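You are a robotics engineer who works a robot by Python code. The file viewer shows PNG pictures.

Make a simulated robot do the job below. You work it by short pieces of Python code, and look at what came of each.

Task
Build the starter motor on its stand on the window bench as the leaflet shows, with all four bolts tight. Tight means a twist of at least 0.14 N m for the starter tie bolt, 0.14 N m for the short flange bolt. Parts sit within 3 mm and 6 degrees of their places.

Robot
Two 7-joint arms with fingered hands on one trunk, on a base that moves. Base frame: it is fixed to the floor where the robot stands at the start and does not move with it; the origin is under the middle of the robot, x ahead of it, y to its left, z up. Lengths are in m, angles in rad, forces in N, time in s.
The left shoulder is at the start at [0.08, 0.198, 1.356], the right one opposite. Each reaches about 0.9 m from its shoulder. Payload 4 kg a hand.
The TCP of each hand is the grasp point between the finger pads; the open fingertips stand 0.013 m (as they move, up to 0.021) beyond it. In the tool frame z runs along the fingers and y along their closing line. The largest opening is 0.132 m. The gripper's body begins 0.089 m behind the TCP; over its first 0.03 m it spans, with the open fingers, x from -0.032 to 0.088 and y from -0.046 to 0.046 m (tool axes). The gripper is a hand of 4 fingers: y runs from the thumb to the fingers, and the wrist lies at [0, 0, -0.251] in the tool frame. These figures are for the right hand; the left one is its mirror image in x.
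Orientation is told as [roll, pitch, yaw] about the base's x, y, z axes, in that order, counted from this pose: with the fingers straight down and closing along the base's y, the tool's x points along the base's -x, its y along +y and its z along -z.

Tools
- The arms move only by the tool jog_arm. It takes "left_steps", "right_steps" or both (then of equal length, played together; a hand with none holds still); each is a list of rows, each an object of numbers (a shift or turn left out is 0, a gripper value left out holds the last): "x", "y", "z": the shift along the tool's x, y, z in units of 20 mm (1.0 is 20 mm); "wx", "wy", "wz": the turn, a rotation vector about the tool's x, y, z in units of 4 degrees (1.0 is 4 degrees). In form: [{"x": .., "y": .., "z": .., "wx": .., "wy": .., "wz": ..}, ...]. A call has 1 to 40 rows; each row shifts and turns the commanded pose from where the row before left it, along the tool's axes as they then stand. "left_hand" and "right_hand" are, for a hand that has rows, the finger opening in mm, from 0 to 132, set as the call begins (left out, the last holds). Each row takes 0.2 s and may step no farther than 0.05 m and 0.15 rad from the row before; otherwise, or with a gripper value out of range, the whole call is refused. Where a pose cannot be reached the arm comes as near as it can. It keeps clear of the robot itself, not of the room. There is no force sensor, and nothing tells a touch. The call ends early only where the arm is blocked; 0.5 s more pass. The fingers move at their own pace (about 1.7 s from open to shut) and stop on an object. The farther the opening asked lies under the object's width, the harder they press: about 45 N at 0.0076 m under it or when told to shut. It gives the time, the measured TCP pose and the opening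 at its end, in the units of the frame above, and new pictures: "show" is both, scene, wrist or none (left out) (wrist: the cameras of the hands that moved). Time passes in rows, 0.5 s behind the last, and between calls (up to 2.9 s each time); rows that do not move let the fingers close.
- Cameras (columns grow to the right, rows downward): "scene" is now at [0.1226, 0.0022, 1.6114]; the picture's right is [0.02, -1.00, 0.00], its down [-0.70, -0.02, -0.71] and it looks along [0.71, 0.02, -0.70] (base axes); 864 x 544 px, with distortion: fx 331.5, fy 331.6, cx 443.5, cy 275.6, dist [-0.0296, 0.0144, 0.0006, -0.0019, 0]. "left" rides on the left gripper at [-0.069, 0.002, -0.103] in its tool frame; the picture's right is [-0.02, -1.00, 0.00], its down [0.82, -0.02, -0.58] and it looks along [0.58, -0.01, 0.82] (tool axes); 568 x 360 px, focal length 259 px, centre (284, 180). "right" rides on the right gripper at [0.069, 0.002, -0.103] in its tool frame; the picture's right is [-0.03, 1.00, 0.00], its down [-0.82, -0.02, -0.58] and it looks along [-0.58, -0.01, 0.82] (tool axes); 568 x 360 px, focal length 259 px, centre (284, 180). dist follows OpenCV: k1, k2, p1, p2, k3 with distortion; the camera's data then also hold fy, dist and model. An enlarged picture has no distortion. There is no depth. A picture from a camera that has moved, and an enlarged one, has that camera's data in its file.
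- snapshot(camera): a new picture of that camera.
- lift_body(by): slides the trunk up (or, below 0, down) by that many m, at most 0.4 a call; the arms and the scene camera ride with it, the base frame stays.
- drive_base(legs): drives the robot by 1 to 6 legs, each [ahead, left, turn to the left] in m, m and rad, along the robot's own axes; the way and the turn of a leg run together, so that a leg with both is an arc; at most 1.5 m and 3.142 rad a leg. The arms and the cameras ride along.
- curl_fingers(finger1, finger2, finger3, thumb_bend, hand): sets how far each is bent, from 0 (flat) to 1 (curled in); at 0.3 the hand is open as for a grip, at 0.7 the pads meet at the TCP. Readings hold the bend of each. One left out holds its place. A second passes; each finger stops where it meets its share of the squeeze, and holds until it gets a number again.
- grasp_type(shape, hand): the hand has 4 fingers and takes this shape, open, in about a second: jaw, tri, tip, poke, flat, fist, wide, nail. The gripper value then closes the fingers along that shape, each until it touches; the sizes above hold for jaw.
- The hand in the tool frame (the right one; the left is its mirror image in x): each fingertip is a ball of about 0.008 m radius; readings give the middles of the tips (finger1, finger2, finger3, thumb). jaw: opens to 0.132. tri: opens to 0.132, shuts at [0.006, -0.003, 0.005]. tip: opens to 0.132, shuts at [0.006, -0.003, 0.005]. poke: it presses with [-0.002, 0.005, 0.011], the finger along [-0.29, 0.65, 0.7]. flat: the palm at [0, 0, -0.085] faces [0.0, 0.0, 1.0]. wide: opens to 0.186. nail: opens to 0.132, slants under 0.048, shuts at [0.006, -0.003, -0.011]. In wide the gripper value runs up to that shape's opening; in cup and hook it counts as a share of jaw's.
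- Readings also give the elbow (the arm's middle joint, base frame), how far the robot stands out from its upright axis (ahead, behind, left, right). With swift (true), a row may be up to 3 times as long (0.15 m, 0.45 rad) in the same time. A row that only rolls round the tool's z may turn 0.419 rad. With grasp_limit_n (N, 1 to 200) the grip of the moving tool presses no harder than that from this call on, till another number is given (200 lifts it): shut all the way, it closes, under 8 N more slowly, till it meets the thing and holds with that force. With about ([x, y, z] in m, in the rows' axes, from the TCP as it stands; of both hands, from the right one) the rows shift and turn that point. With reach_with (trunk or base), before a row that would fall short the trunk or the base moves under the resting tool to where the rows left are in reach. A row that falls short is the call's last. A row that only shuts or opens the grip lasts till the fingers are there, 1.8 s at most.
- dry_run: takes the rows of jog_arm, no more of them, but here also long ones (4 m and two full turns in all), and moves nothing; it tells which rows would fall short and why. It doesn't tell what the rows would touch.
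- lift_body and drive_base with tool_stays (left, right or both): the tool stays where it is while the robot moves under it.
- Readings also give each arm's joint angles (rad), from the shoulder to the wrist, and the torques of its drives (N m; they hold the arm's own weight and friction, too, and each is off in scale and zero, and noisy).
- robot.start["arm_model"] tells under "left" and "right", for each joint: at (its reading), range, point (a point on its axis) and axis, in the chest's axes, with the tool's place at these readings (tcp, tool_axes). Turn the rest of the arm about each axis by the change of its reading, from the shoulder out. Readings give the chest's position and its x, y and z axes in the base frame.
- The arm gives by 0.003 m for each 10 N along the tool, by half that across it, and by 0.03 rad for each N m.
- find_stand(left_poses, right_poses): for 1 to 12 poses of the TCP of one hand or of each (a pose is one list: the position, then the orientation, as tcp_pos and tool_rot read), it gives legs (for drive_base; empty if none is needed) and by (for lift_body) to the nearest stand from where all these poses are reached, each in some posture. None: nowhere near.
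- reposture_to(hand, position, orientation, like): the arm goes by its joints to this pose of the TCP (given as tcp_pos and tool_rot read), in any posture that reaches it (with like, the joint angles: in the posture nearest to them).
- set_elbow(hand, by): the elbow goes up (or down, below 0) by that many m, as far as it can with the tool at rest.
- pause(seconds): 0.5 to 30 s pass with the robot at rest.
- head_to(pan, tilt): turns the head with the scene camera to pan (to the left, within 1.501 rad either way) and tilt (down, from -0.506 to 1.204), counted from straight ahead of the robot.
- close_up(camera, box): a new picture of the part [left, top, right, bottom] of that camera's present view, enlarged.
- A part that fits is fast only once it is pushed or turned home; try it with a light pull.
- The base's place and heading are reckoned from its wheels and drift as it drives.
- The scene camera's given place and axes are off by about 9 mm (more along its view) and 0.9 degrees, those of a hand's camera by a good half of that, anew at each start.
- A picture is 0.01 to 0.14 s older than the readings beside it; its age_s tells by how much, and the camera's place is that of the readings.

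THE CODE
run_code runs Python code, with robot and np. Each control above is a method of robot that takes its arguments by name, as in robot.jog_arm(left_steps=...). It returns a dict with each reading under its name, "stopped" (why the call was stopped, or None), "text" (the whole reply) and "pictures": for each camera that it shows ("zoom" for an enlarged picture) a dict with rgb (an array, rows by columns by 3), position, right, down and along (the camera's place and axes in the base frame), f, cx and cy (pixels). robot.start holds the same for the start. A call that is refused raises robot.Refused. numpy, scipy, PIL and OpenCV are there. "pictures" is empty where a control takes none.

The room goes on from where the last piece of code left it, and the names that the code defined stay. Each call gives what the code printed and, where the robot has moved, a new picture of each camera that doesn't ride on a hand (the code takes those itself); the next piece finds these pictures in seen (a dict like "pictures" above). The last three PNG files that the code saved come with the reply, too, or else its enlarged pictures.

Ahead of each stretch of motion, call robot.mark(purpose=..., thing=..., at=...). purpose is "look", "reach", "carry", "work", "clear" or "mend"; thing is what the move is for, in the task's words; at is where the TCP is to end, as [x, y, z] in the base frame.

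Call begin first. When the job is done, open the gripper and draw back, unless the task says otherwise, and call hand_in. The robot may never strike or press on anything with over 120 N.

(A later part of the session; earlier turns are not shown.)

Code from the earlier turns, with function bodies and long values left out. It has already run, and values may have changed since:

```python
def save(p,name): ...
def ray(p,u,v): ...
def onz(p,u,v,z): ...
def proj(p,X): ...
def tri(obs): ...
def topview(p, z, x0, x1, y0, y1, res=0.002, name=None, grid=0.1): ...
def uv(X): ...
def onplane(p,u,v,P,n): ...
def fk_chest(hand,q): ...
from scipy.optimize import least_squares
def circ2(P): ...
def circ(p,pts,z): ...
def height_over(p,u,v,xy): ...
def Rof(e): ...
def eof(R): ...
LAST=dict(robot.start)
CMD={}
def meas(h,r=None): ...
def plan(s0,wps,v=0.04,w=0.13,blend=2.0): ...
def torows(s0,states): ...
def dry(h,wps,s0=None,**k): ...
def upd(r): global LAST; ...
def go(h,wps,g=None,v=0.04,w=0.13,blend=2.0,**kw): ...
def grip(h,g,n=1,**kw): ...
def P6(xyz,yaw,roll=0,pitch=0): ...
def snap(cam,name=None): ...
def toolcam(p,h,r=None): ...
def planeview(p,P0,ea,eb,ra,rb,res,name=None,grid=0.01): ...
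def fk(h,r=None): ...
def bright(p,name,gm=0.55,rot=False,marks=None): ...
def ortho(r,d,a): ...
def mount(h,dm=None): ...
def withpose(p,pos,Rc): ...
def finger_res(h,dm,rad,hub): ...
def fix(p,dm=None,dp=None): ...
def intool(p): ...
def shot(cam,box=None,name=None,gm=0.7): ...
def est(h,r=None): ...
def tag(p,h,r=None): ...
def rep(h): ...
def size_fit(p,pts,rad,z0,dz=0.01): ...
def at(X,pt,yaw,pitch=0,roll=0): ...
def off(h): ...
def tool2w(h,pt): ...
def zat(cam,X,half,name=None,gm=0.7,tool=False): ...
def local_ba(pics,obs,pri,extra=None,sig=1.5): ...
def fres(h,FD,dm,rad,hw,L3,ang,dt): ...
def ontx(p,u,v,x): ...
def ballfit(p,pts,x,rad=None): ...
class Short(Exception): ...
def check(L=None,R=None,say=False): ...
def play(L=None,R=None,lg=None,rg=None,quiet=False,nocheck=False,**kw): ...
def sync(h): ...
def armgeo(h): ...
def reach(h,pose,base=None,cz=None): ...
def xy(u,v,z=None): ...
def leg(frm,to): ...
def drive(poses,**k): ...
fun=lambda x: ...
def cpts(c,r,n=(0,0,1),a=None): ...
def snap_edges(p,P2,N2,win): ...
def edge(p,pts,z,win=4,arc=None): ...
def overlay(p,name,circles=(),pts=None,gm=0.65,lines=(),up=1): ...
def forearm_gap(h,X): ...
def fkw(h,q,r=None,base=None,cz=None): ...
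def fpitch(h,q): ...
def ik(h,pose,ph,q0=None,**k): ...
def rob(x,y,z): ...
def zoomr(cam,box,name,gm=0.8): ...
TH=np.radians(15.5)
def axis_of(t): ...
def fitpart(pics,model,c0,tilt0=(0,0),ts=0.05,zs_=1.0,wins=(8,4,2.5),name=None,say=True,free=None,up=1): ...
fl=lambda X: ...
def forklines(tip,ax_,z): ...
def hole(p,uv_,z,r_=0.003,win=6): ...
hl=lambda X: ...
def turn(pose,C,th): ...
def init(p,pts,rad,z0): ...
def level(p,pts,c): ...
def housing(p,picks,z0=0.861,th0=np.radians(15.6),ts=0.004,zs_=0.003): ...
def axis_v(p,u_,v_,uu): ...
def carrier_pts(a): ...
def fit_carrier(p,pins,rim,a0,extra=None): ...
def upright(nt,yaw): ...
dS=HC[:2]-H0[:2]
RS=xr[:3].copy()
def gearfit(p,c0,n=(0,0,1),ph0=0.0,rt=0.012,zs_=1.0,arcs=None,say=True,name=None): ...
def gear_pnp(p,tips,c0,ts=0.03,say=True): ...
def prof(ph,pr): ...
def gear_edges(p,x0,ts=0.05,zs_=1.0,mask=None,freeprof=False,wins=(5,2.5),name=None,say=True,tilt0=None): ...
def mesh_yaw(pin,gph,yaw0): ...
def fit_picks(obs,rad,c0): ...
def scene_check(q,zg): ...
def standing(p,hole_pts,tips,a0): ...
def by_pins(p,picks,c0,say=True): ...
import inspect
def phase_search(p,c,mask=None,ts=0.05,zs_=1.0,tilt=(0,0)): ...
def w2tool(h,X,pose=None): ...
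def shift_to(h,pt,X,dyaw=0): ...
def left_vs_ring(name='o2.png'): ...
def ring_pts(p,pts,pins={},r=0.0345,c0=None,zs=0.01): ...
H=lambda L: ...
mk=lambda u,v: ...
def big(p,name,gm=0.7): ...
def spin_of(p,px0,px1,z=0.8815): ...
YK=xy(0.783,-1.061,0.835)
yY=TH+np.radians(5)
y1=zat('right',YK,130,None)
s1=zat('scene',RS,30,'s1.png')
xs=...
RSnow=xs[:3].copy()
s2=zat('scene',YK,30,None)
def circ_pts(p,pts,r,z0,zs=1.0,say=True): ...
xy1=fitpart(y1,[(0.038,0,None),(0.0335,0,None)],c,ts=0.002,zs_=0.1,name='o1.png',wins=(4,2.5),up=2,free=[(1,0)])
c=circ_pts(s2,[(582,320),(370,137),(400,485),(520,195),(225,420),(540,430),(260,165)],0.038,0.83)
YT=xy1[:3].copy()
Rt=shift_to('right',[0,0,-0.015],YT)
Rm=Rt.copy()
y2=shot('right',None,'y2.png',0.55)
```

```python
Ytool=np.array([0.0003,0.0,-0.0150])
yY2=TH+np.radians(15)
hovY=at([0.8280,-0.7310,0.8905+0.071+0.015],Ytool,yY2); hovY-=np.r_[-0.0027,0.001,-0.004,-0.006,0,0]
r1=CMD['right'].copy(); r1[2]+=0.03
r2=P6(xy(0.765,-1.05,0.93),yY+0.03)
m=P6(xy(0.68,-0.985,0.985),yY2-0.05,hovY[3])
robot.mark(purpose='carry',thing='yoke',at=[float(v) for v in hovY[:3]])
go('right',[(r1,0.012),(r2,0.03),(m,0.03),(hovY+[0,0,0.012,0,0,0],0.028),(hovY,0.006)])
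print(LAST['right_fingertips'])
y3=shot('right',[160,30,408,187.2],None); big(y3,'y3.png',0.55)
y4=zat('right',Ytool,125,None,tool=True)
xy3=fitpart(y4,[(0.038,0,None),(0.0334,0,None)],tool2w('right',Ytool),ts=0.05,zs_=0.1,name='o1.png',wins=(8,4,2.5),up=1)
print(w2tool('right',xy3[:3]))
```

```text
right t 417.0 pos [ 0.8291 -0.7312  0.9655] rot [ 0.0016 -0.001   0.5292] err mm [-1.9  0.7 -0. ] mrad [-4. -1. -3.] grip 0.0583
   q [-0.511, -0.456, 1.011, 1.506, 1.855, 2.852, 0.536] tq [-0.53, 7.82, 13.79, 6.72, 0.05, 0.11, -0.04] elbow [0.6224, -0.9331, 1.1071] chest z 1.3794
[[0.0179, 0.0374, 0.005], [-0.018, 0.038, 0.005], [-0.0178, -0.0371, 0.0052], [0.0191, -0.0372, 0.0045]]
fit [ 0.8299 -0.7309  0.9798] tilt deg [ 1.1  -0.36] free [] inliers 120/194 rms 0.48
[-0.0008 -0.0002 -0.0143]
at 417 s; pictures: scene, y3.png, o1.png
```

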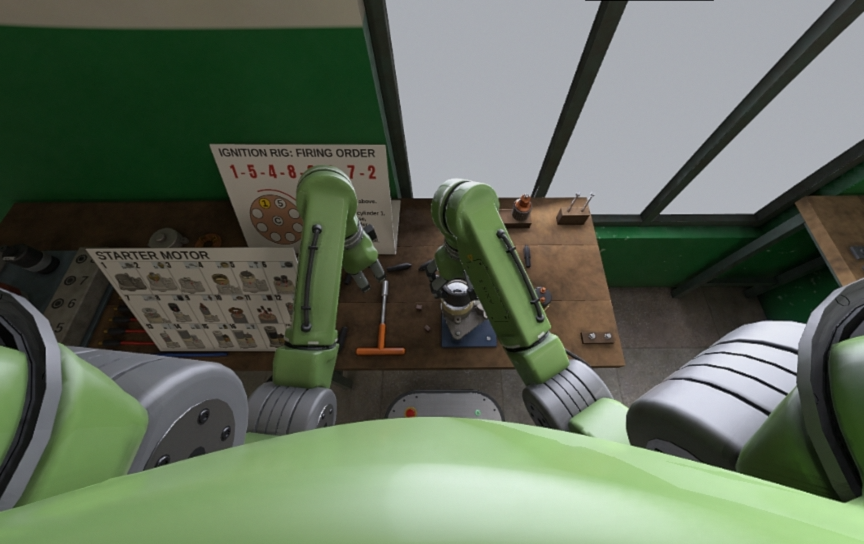

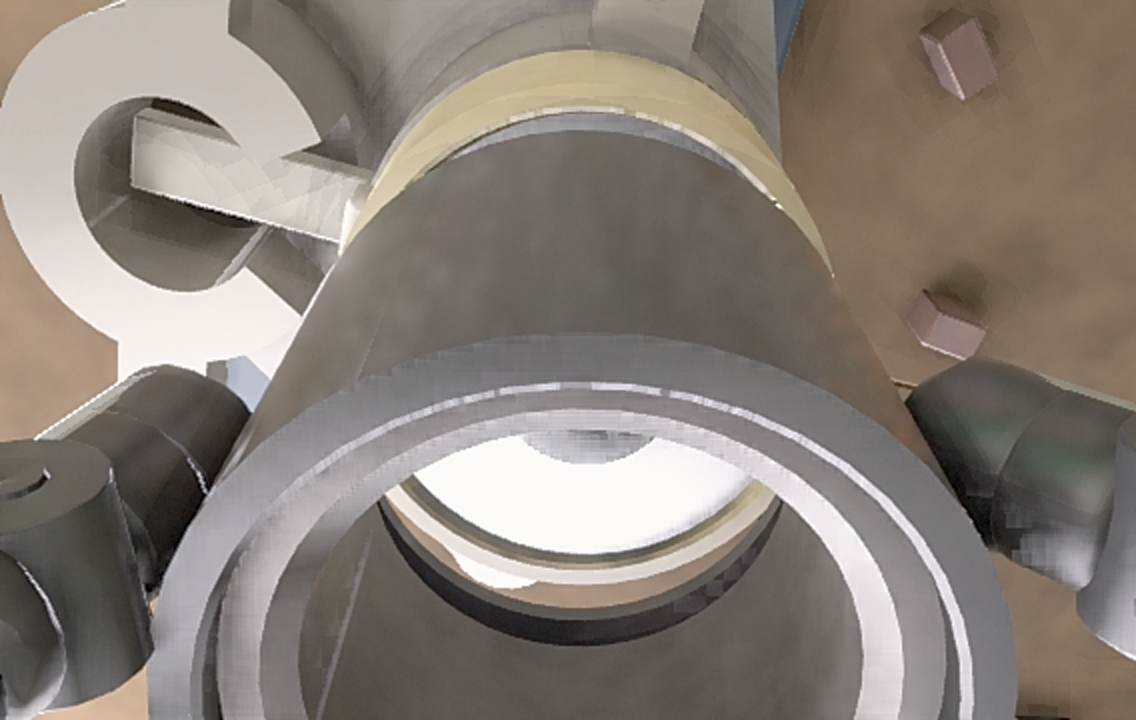

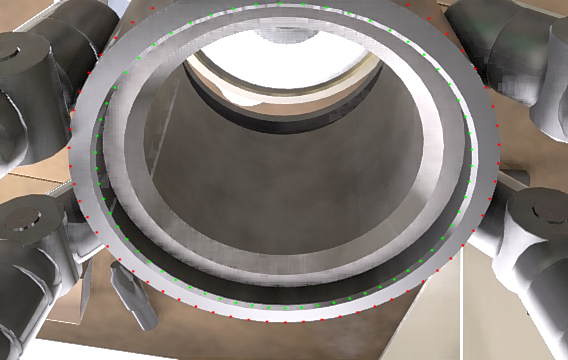

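```python
def heights(p,C,r,pts):
    out=[]
    for u,v in pts:
        s=least_squares(lambda z:np.linalg.norm(onz(p,u,v,z[0])[:2]-C[:2])-r,[C[2]-0.05]); out.append(s.x[0]-C[2])
    return np.round(np.array(out)*1000,1)
print('shoulder',heights(y3,xy3[:3],0.038,H([(590,130),(470,155),(710,160),(400,200),(780,213)])))
xr=fitpart(y3,[(0.038,0,[(-25,25)]),(0.038,-0.03,[(-45,45)]),(0.038,0,[(155,205)]),(0.0353,0,[(155,205)])],[0.8279,-0.7308,0.8904],ts=0.002,zs_=0.01,name='o1.png',wins=(5,2.5),up=2)
xy4=fitpart([y3,y4],[(0.038,0,None),(0.0334,0,None),(0.038,-0.066,[(-55,55)])],xy3[:3],ts=0.01,zs_=0.1,name='o2.png',wins=(5,2.5),up=2,free=[(2,1)])
```

```text
shoulder [-69.6 -66.4 -70.7 -61.7 -69.2]
fit [ 0.8273 -0.731   0.8907] tilt deg [-0.01  0.01] free [] inliers 79/80 rms 0.25
fit [ 0.8297 -0.731   0.9798] tilt deg [0.33 0.19] free [-68.7] inliers 197/312 rms 0.41
at 417 s; pictures: o1.png, o2.png
```

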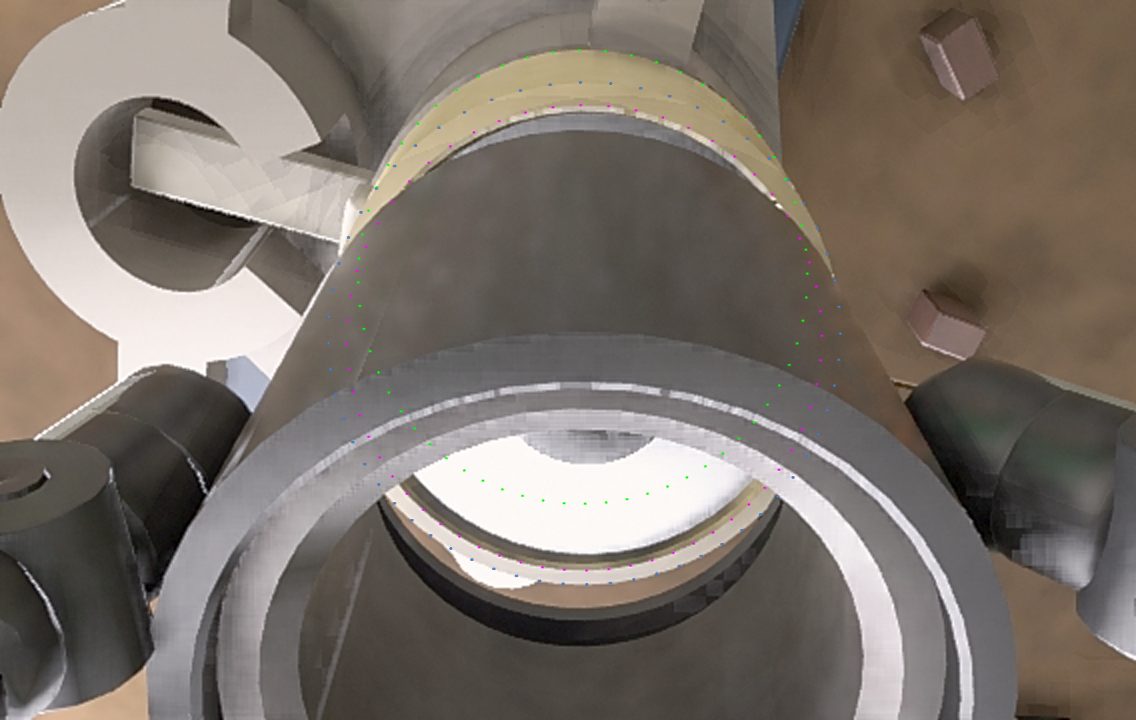

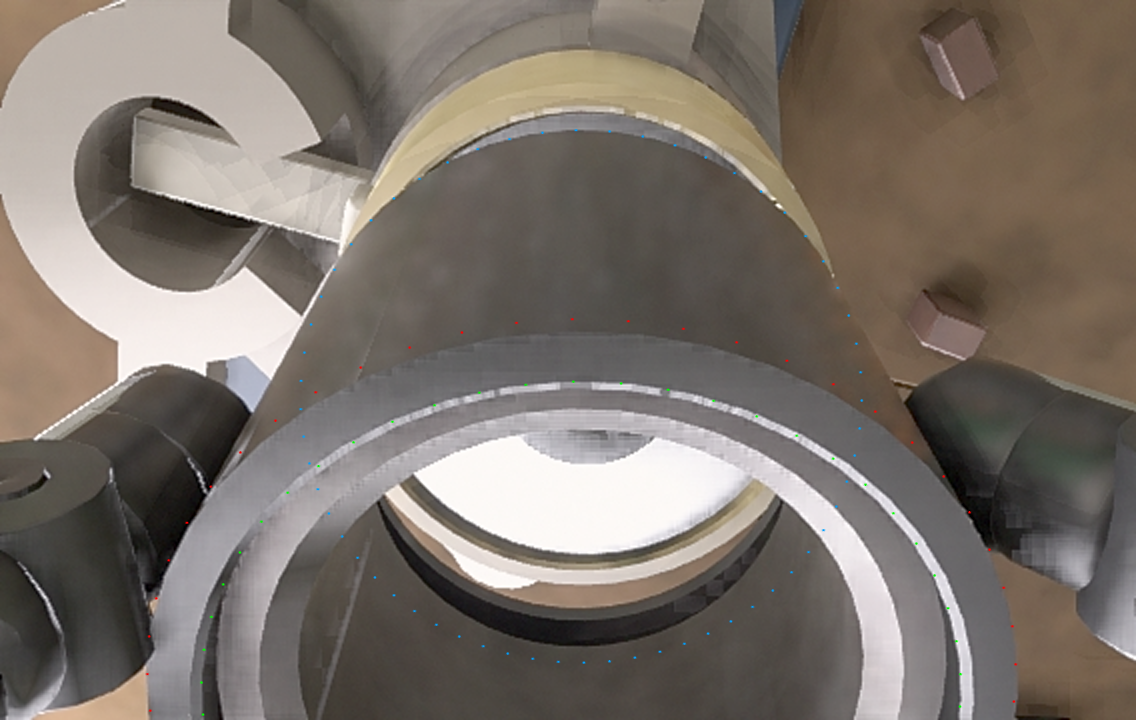

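```python
def multi_circ(items,x0,ts=0.01):
    """items: (pic, pts, r, h) ; x=(centre, tilt)"""
    def f(x):
        n=axis_of(x[3:5]); out=[]
        for p,pts,r,h in items:
            C=x[:3]+n*h
            for u,v in pts:
                o,d=ray(p,u,v); X=o+d*((C-o)@n)/(d@n); out.append((np.linalg.norm(X-C)-r)*1000)
        return np.r_[out,x[3:5]/ts*0.2]
    s=least_squares(f,np.r_[x0[:3],0,0],x_scale=[0.001]*3+[0.01]*2); print(s.x[:3],np.degrees(s.x[3:5]),np.round(s.fun,2)); return s.x
top3=H([(580,333),(400,366),(760,362),(230,478),(950,490),(148,690),(1017,660)]); top4=[(284,322),(69,160),(499,160),(150,280),(420,280)]
x=multi_circ([(y3,top3,0.038,0),(y4,top4,0.038,0)],xy3,ts=0.02)
xy4=fitpart([y3,y4],[(0.038,0,None),(0.038,-0.066,[(-55,55)])],x[:3],tilt0=(0,0),ts=0.01,zs_=0.1,name='o2.png',wins=(3,2.5),up=2,free=[(1,1)])
xy0=fitpart(y2,[(0.038,0,None),(0.038,-0.066,[(-55,55)])],YT,ts=0.001,zs_=0.1,name='o1.png',wins=(3,2),up=2,free=[(1,1)])
```

```text
[ 0.8303 -0.7304  0.9798] [-0.0034  0.6936] [-0.11 -0.13 -0.04 -0.03  0.13  0.23  0.11  0.59  0.21  0.04 -0.62 -0.42 -0.    0.12]
fit [ 0.8302 -0.7307  0.9805] tilt deg [-0.13  0.69] free [-61.47] inliers 156/173 rms 0.27
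fit [ 1.0323 -0.8072  0.8306] tilt deg [-0.    0.01] free [-71.83] inliers 147/156 rms 0.34
at 417 s; pictures: o2.png, o1.png
```

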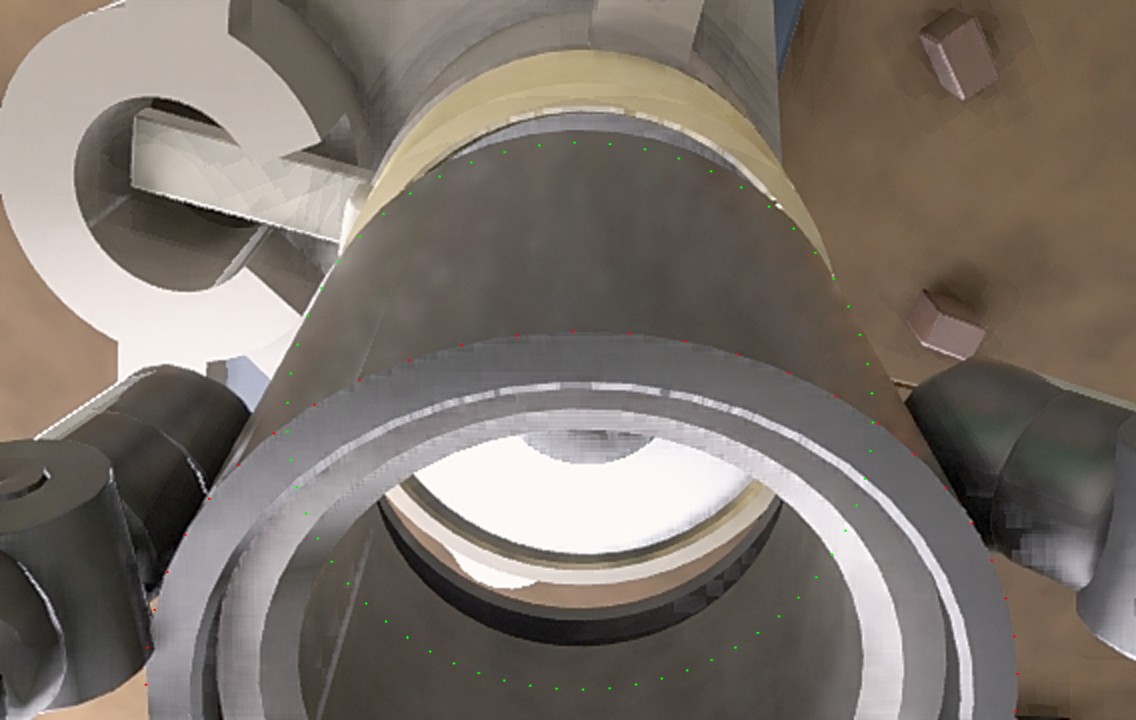

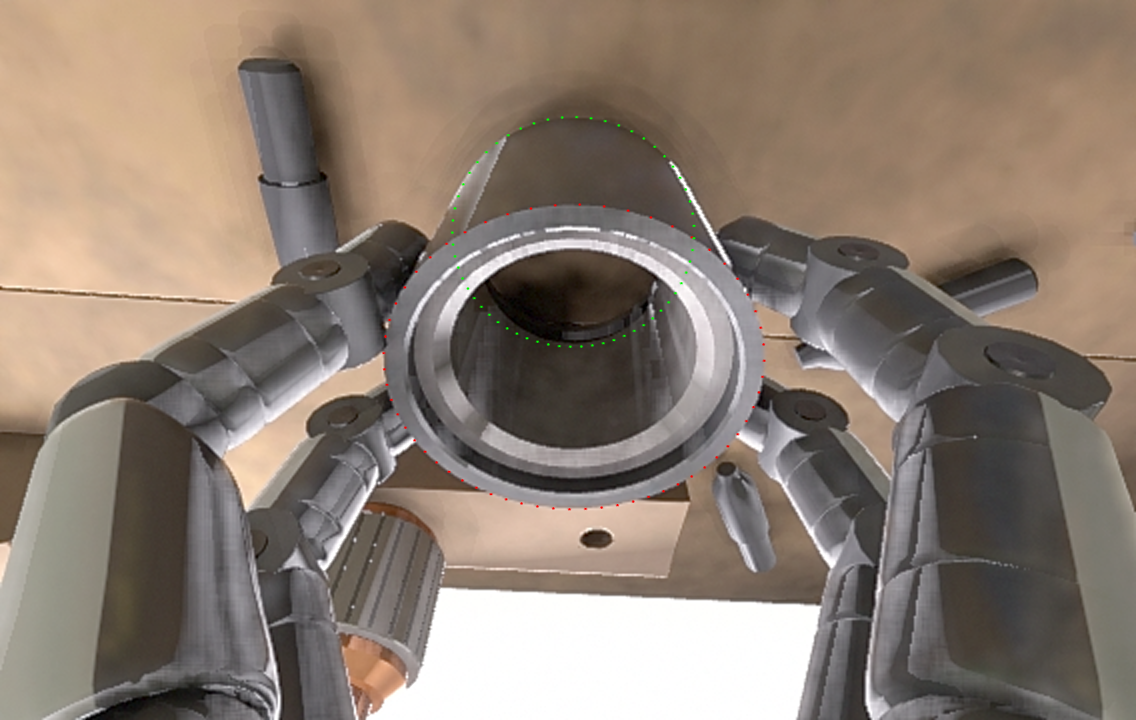

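```python
s3=zat('scene',[0.826,-0.73,0.925],32,'s3.png',0.55)
m14=zat('left',[0.828,-0.731,0.92],70,'m14.png',0.55)
```

```text
at 417 s; pictures: s3.png, m14.png
```

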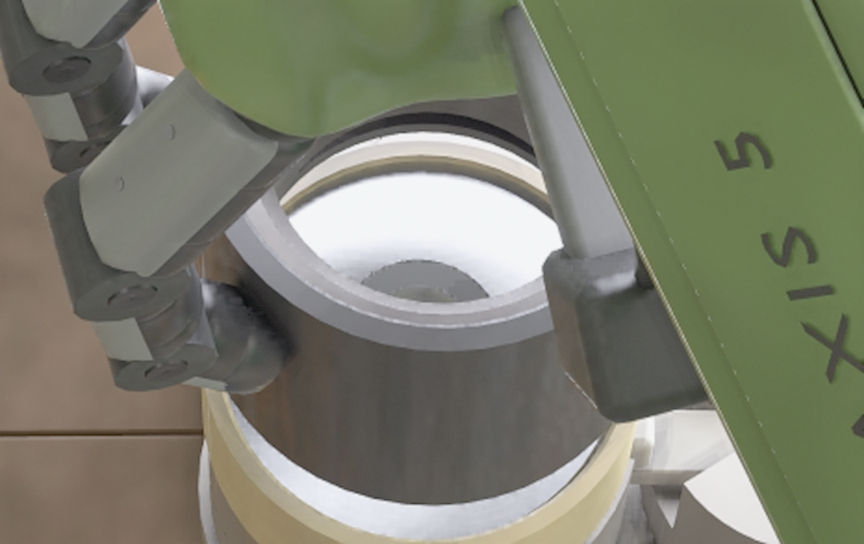

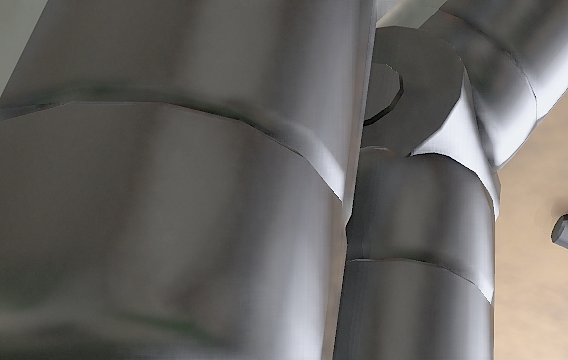

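```python
s4=zat('scene',[0.826,-0.73,0.905],32,None,0.55)
xs=fitpart(s4,[(0.038,0,[(-80,70)]),(0.0353,0,[(-70,60),(150,210)])],RSnow,ts=0.001,zs_=0.0001,wins=(6,3),name='o1.png')
c=circ_pts(s3,[(228,235),(270,295),(330,332),(430,351),(500,345),(550,331)],0.038,0.980,zs=1e-5)
print(heights(s3,c,0.038,[(250,422),(310,475),(420,503),(520,488),(600,438)]))
print('scene: yoke top - ring',(c-xs[:3])*1000,' hand:',(xy4[:3]-xr[:3])*1000)
```

```text
fit [ 0.8262 -0.7298  0.89  ] tilt deg [ 0.   -0.01] free [] inliers 81/106 rms 0.43
circle [ 0.8285 -0.728   0.98  ] [-0.73  0.57  0.5  -0.28 -0.29  0.06]
[-66.5 -69.9 -69.6 -72.1 -78.5]
scene: yoke top - ring [ 2.3453  1.772  90.0074]  hand: [ 2.8023  0.3545 89.7222]
at 417 s; pictures: o1.png
```

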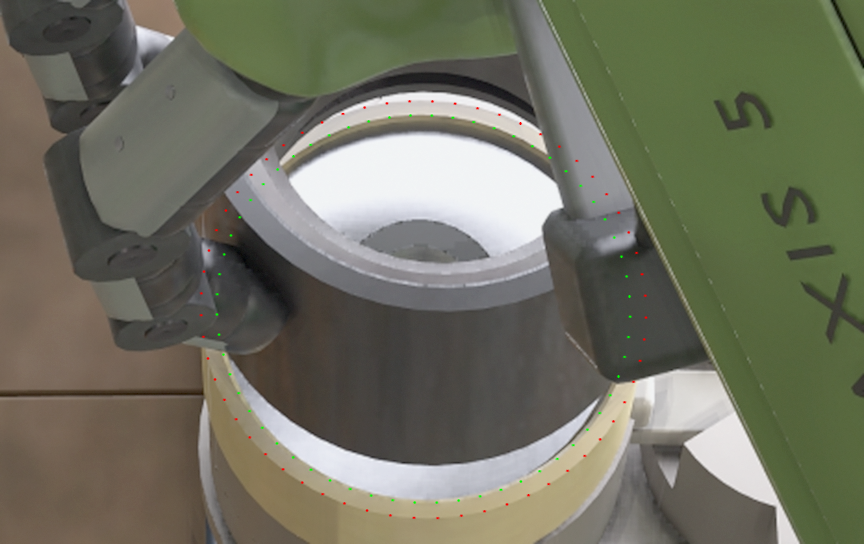

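```python
Ytool=w2tool('right',xy4[:3]); Yn=Rof(est('right')[3:]).T@axis_of(xy4[3:5]); Ybot=Ytool-0.071*Yn
print(Ytool,Ybot,tool2w('right',Ybot))
Rt=shift_to('right',Ybot,[0.8276,-0.7309,0.8935])
robot.mark(purpose='carry',thing='yoke',at=[float(v) for v in Rt[:3]])
go('right',[Rt],v=0.004)
g=tool2w('right',Ybot)
y3=shot('right',[160,30,408,187.2],None)
xr=fitpart(y3,[(0.038,-0.03,[(-45,45)]),(0.038,0,[(155,205)]),(0.0353,0,[(155,205)])],xr[:3],ts=0.002,zs_=0.001,name='o1.png',wins=(5,2.5),up=2)
print(g,(g-xr[:3])*1000)
s4=zat('scene',[0.826,-0.73,0.905],32,'s4.png',0.55)
```

```text
[-0.0012 -0.0001 -0.015 ] [-0.0003  0.0001  0.056 ] [ 0.8293 -0.7309  0.9095]
right t 418.9 pos [ 0.8272 -0.7313  0.9486] rot [ 0.0019 -0.0003  0.5294] err mm [-2.1  0.6 -0.9] mrad [-4. -0. -3.] grip 0.0583
   q [-0.515, -0.412, 0.89, 1.567, 1.908, 2.796, 0.592] tq [-1.17, 7.22, 13.33, 6.53, 0.07, 0.09, 0.03] elbow [0.6213, -0.9342, 1.0964] chest z 1.3794
fit [ 0.8275 -0.7311  0.89  ] tilt deg [0. 0.] free [] inliers 48/59 rms 0.30
[ 0.8274 -0.731   0.8926] [-0.0986  0.0678  2.6512]
at 419 s; pictures: scene, o1.png, s4.png
```

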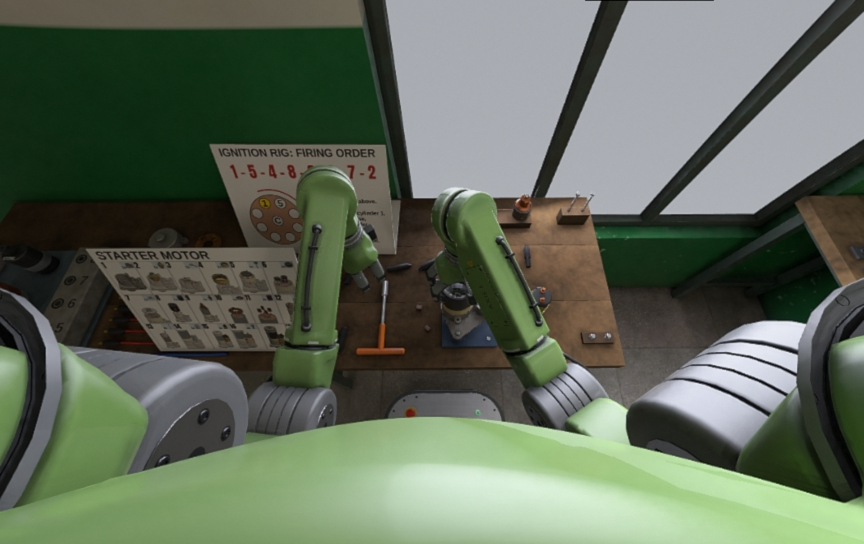

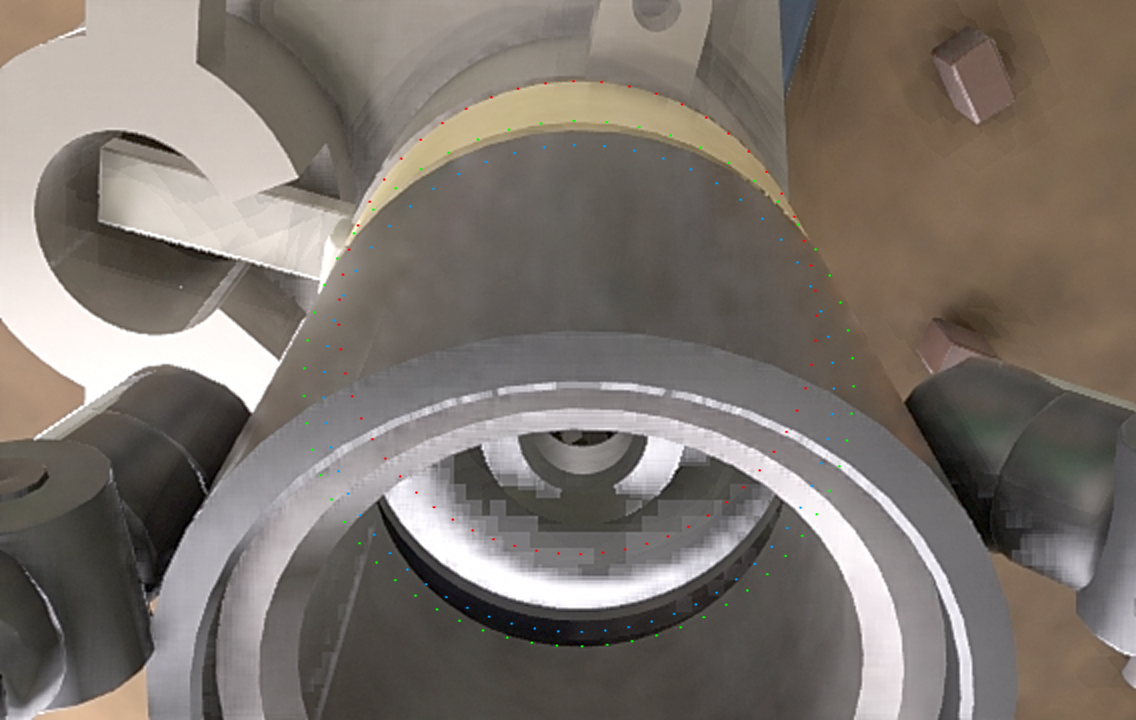

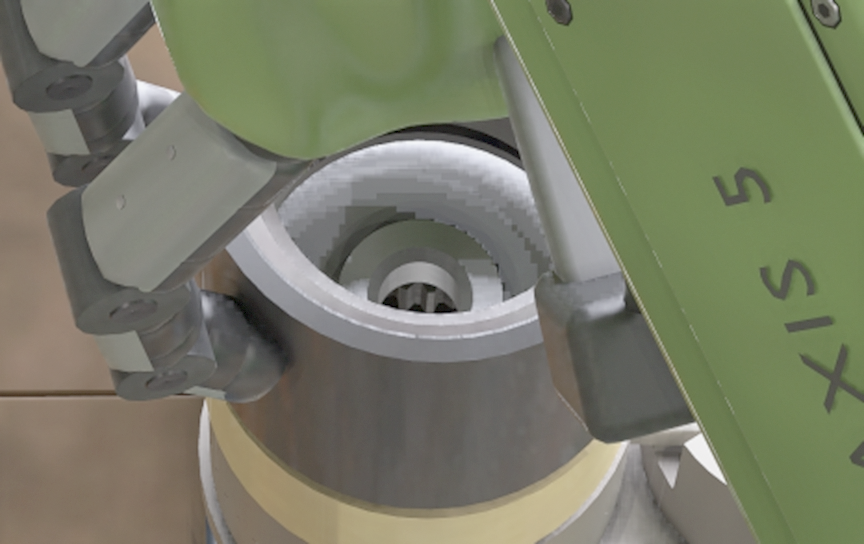

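```python
Rt=CMD['right'].copy(); Rt[2]-=0.0075
robot.mark(purpose='carry',thing='yoke',at=[float(v) for v in Rt[:3]])
go('right',[Rt],v=0.002)
y3=shot('right',[160,30,408,187.2],None); y4=zat('right',Ytool,125,None,tool=True)
xy5=fitpart([y3,y4],[(0.038,0,None)],tool2w('right',Ytool),ts=0.02,zs_=0.1,wins=(4,2.5),name='o2.png',up=2); print(w2tool('right',xy5[:3]))
s4=zat('scene',[0.826,-0.73,0.905],32,'s4.png',0.55)
```

```text
right t 420.6 pos [ 0.8272 -0.7308  0.9436] rot [ 0.0021 -0.0025  0.5294] err mm [-2.   1.1  1.5] mrad [-4. -2. -3.] grip 0.0583
   q [-0.515, -0.391, 0.843, 1.588, 1.932, 2.77, 0.616] tq [-0.5, 4.72, 9.7, 3.93, -0.1, -0.05, -0.03] elbow [0.6216, -0.9365, 1.0867] chest z 1.3796
fit [ 0.8281 -0.7303  0.959 ] tilt deg [0.02 0.54] free [] inliers 150/155 rms 0.29
[-0.0011  0.     -0.0155]
at 421 s; pictures: scene, o2.png, s4.png
```

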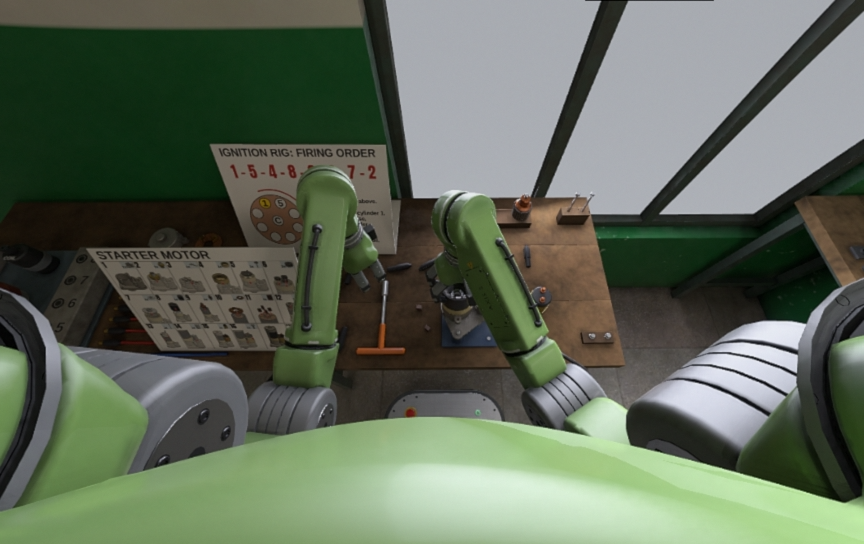

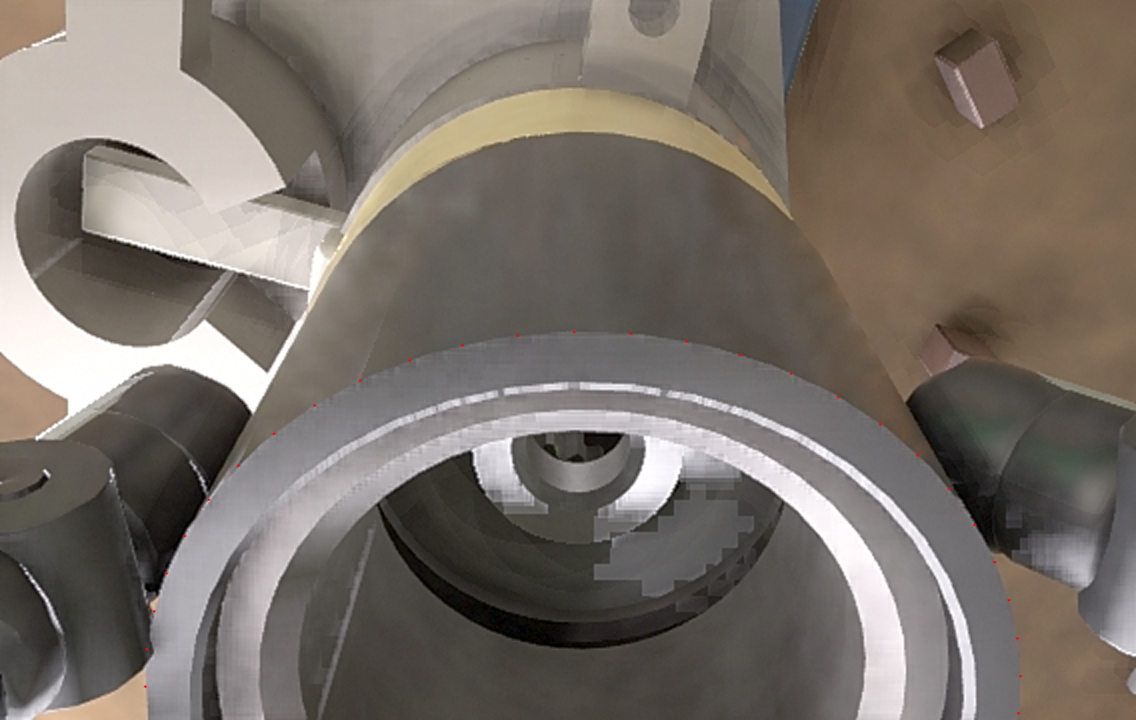

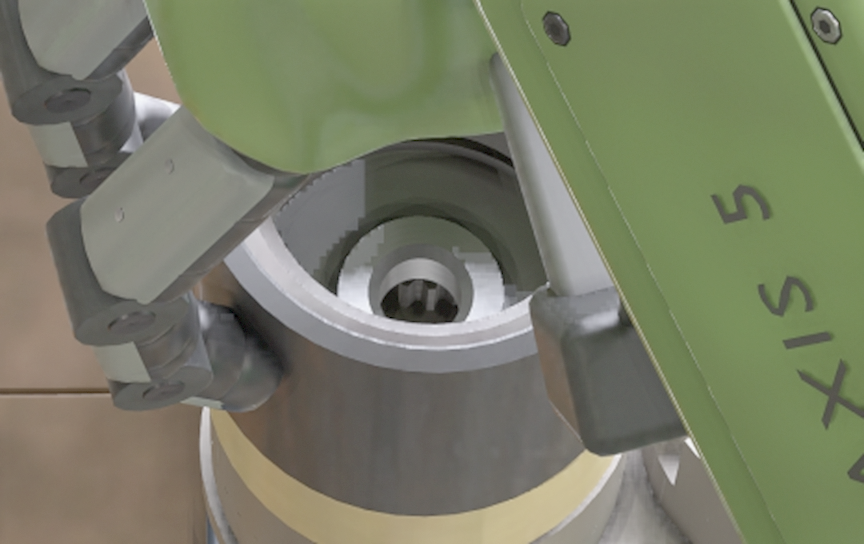

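```python
robot.mark(purpose='clear',thing='yoke',at=[float(v) for v in CMD['right'][:3]+[0,0,0.05]])
Rt=CMD['right'].copy(); Rt[2]+=0.002
go('right',[Rt],g=84,v=0.002,quiet=True)
AR=xy(0.891,-1.1175,0.873)
yA=TH+np.radians(5)
preA=P6(AR+[0,0,0.045],yA)
r1=CMD['right'].copy(); r1[2]=0.99
Rs=plan(CMD['right'],[(r1,0.016),(P6(xy(0.75,-1.03,0.995),yA+0.05),0.04),(preA+[0,0,0.035,0,0,0],0.04),(preA,0.02)])
robot.mark(purpose='reach',thing='armature',at=[float(v) for v in preA[:3]])
print(check(None,Rs))
play(R=Rs)
a1=zat('right',AR,110,None); big(a1,'a1.png',0.6)
s1=zat('scene',[0.826,-0.73,0.94],32,'s1.png',0.55)
```

```text
True
right t 426.0 pos [ 1.1565 -0.8386  0.9177] rot [-0.0023 -0.0005  0.3564] err mm [-0.8  0.2 -0.3] mrad [-2. -0. -1.] grip 0.0835
   q [0.047, 0.737, 0.18, 0.735, 2.464, 2.023, 0.761] tq [-0.95, 17.33, 12.5, 5.33, 0.08, -0.04, 0.09] elbow [0.8538, -0.907, 1.1809] chest z 1.3793
at 426 s; pictures: scene, a1.png, s1.png
```

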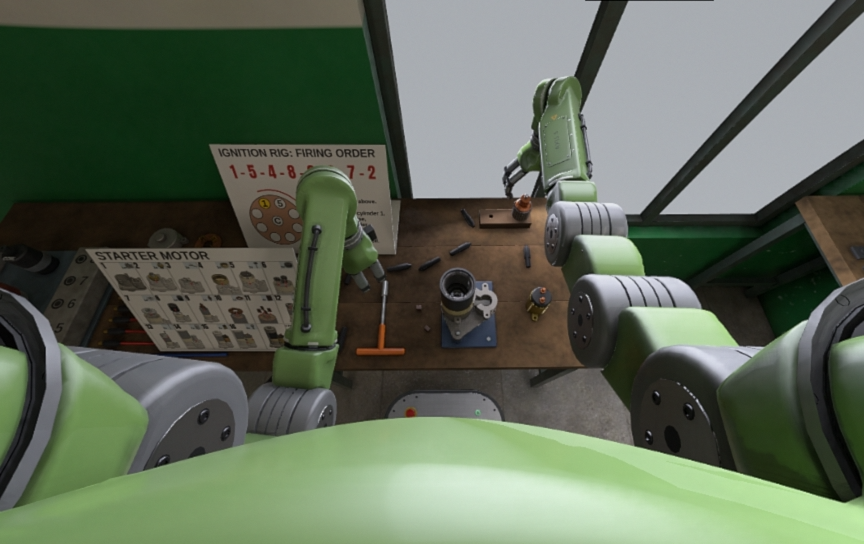

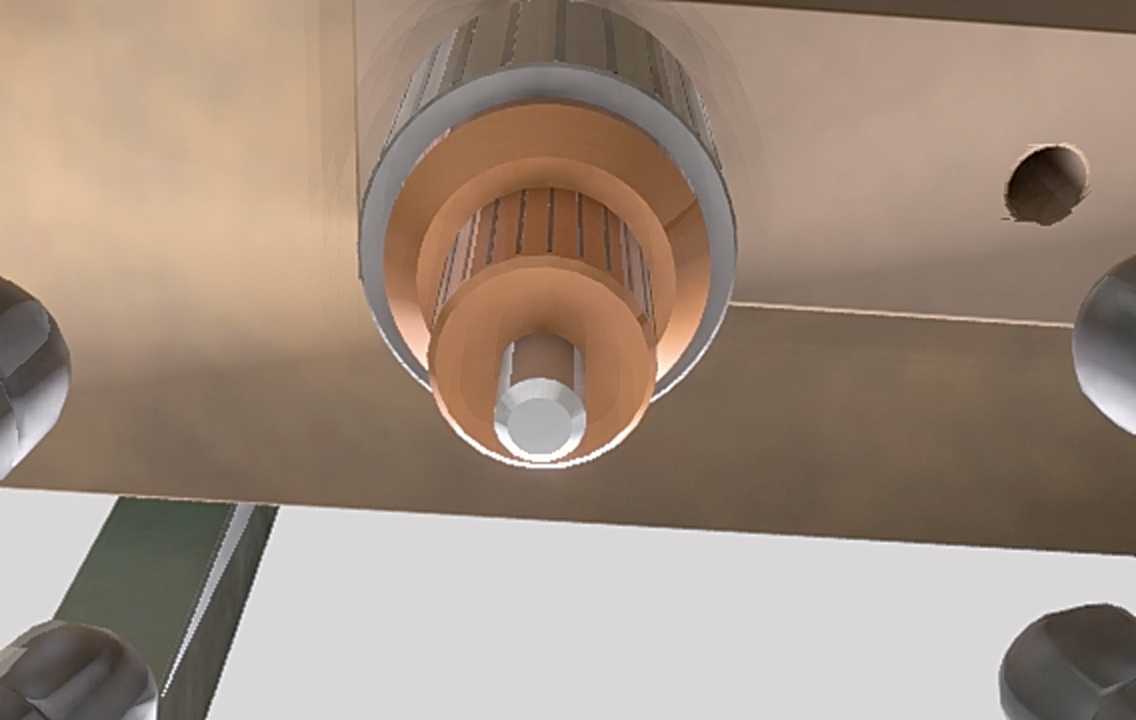

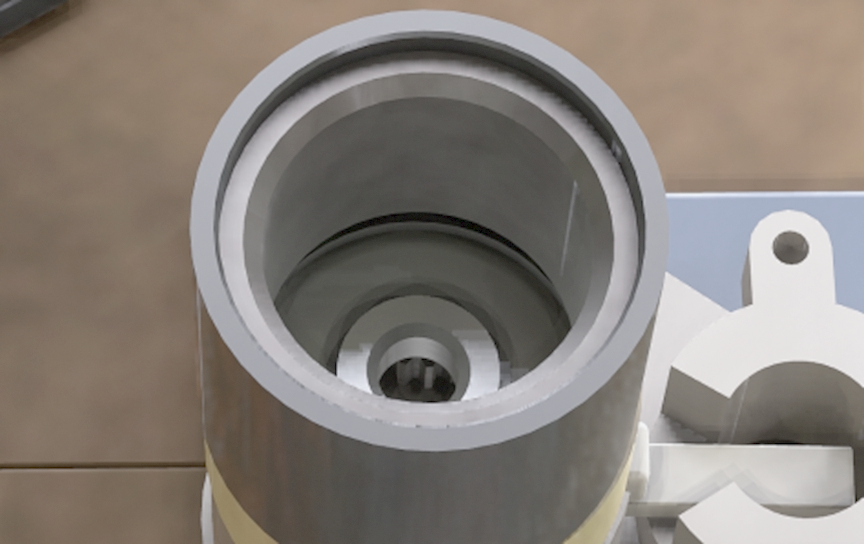

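```python
c=circ_pts(s1,[(191,230),(668,220),(425,10),(430,451),(260,72),(600,75),(255,385),(605,382)],0.038,0.959)
xs=fitpart(s1,[(0.038,0,None),(0.0255,-0.009,[(90,270)]),(0.029,-0.005,[(90,270)]),(0.0325,-0.005,[(90,270)]),(0.009,-0.065,[(100,260)])],c,ts=0.002,zs_=0.1,wins=(6,3),name='o1.png',free=[(1,0),(1,1),(2,0),(2,1),(3,0),(3,1),(4,1)])
YS=xs[:3].copy(); print(YS-RSnow)
s2=zat('scene',AR-[0,0,0.035],36,'s2.png')
```

```text
circle [ 0.8247 -0.7285  0.962 ] [-0.25 -0.06 -0.13 -0.18 -0.12  0.39  0.57 -0.23]
fit [ 0.8254 -0.7285  0.9607] tilt deg [-0.17  0.  ] free [ 26.49  -8.85  29.72  -6.41  34.59 -11.91 -65.15] inliers 272/342 rms 0.35
[-0.0008  0.001   0.0707]
at 426 s; pictures: o1.png, s2.png
```

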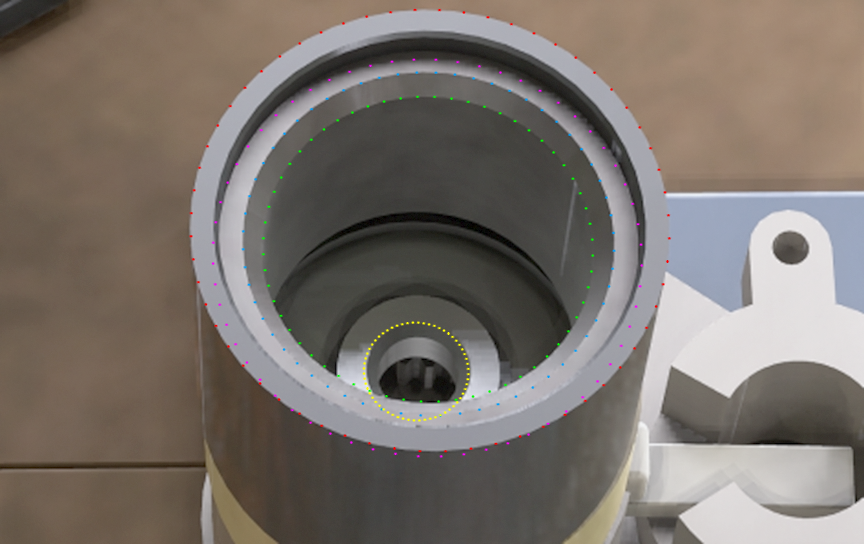

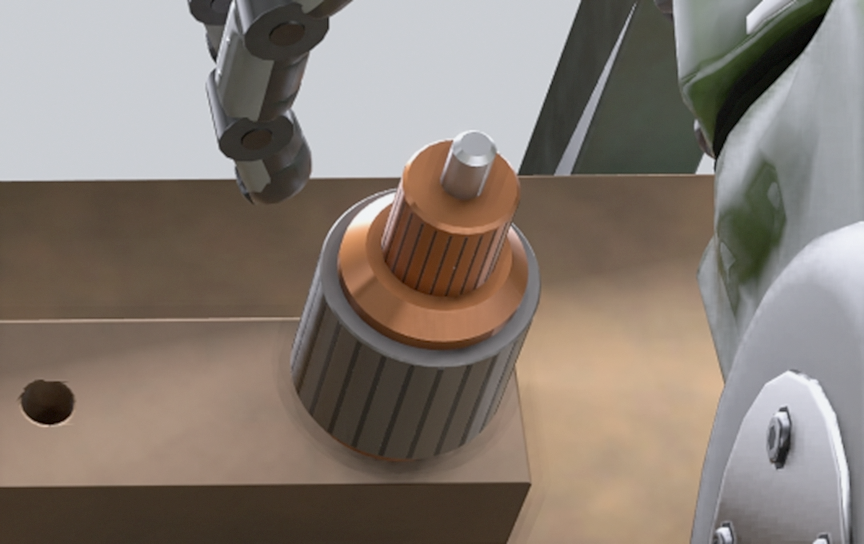

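```python
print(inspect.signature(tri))
def shifted(p,d):
    q=dict(p); q['position']=np.asarray(p['position'])+np.r_[d[:2],0] if len(d)==2 else np.asarray(p['position'])+d; return q
s2h=shifted(s2,np.array([0.002,-0.0014]))
def tri2(L):
    A=np.zeros((3,3));b=np.zeros(3)
    for p,(u,v) in L:
        o,d=ray(p,u,v); d=d/np.linalg.norm(d); M=np.eye(3)-np.outer(d,d); A+=M; b+=M@o
    X=np.linalg.solve(A,b); print('tri',X,[np.round(proj(p,X)-q,1) for p,q in L]); return X
T=tri2([(a1,H([(540,426)])[0]),(s2h,(475,144))])
for z in (0.885,0.887,0.889): print(onz(a1,*H([(540,426)])[0],z))
T0=onz(a1,*H([(540,426)])[0],0.887)
xa=fitpart([a1],[(0.0033,0,None),(0.013,-0.014,[(-90,90)]),(0.0135,-0.015,[(100,260)]),(0.025,-0.048,[(-110,110)])],T0,ts=0.001,zs_=0.0001,wins=(6,3),name='o1.png',up=2,free=[(0,0),(1,0),(1,1),(2,0),(2,1),(3,0),(3,1)])
```

```text
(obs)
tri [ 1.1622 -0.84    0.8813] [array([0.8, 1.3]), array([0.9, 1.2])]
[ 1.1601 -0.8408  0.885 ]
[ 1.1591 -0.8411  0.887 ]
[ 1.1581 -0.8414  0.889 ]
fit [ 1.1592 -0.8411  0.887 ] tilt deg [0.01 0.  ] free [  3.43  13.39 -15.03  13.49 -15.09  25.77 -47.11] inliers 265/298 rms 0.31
at 426 s; pictures: o1.png
```

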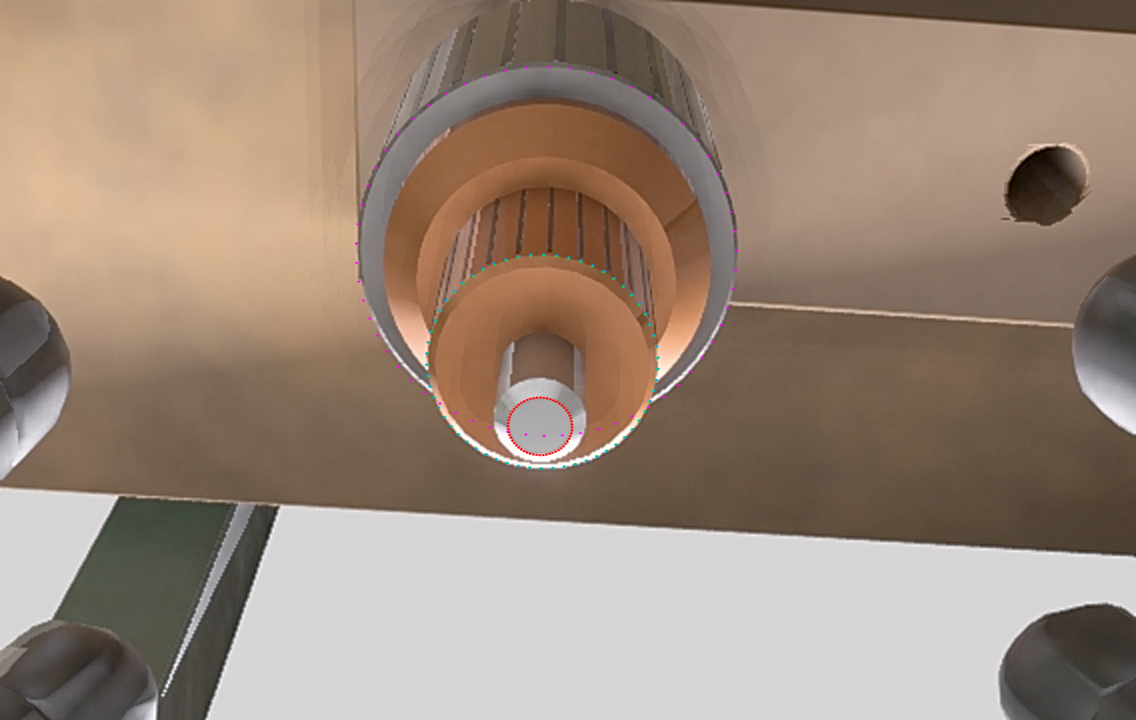

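```python
T1=onz(s2h,475,144,0.885)
xb=fitpart([s2h],[(0.0035,0,None),(0.0135,-0.015,[(-180,120)]),(0.0258,-0.047,[(-120,110)]),(0.0258,-0.082,[(-70,60)])],T1,ts=0.001,zs_=0.0001,wins=(6,3),name='o1.png',free=[(0,0),(1,0),(1,1),(2,0),(2,1),(3,1)])
```

```text
fit [ 1.1595 -0.8395  0.885 ] tilt deg [-0.01  0.  ] free [  3.43  13.11 -15.62  25.82 -49.22 -82.24] inliers 236/308 rms 0.39
at 426 s; pictures: o1.png
```

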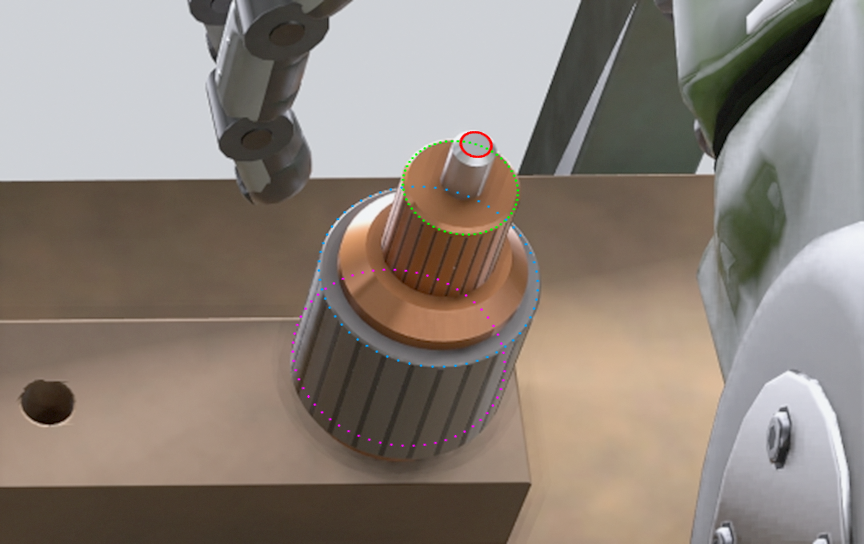

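```python
AT=xa[:3].copy()
Rt=shift_to('right',[0,0,-0.017],AT); Rm=Rt.copy(); Rm[2]+=0.025
robot.mark(purpose='reach',thing='armature',at=[float(v) for v in Rt[:3]])
go('right',[(Rm,0.009),(Rt,0.007)],g=30)
a2=zat('right',AT-[0,0,0.02],110,None)
ARM=[(0.00343,0,None),(0.01345,-0.01505,[(-180,180)]),(0.02577,-0.0471,[(-60,60)])]
xa2=fitpart([a2],ARM,AT,ts=0.005,zs_=0.01,wins=(10,5,2.5),name='o1.png',up=2)
print(w2tool('right',xa2[:3]))
```

```text
right t 428.6 pos [ 1.1571 -0.841   0.8698] rot [-0.0026 -0.0002  0.3571] err mm [-2.8  0.4 -0.5] mrad [-3. -0. -1.] grip 0.0298
   q [0.051, 0.829, 0.033, 0.623, 2.581, 1.789, 0.873] tq [-1.17, 18.14, 12.16, 5.14, -0.04, 0.09, 0.02] elbow [0.8611, -0.9065, 1.1829] chest z 1.3793
fit [ 1.1584 -0.8411  0.8857] tilt deg [0.15 0.14] free [] inliers 197/236 rms 0.31
[-0.0011 -0.0006 -0.0159]
at 429 s; pictures: scene, o1.png
```

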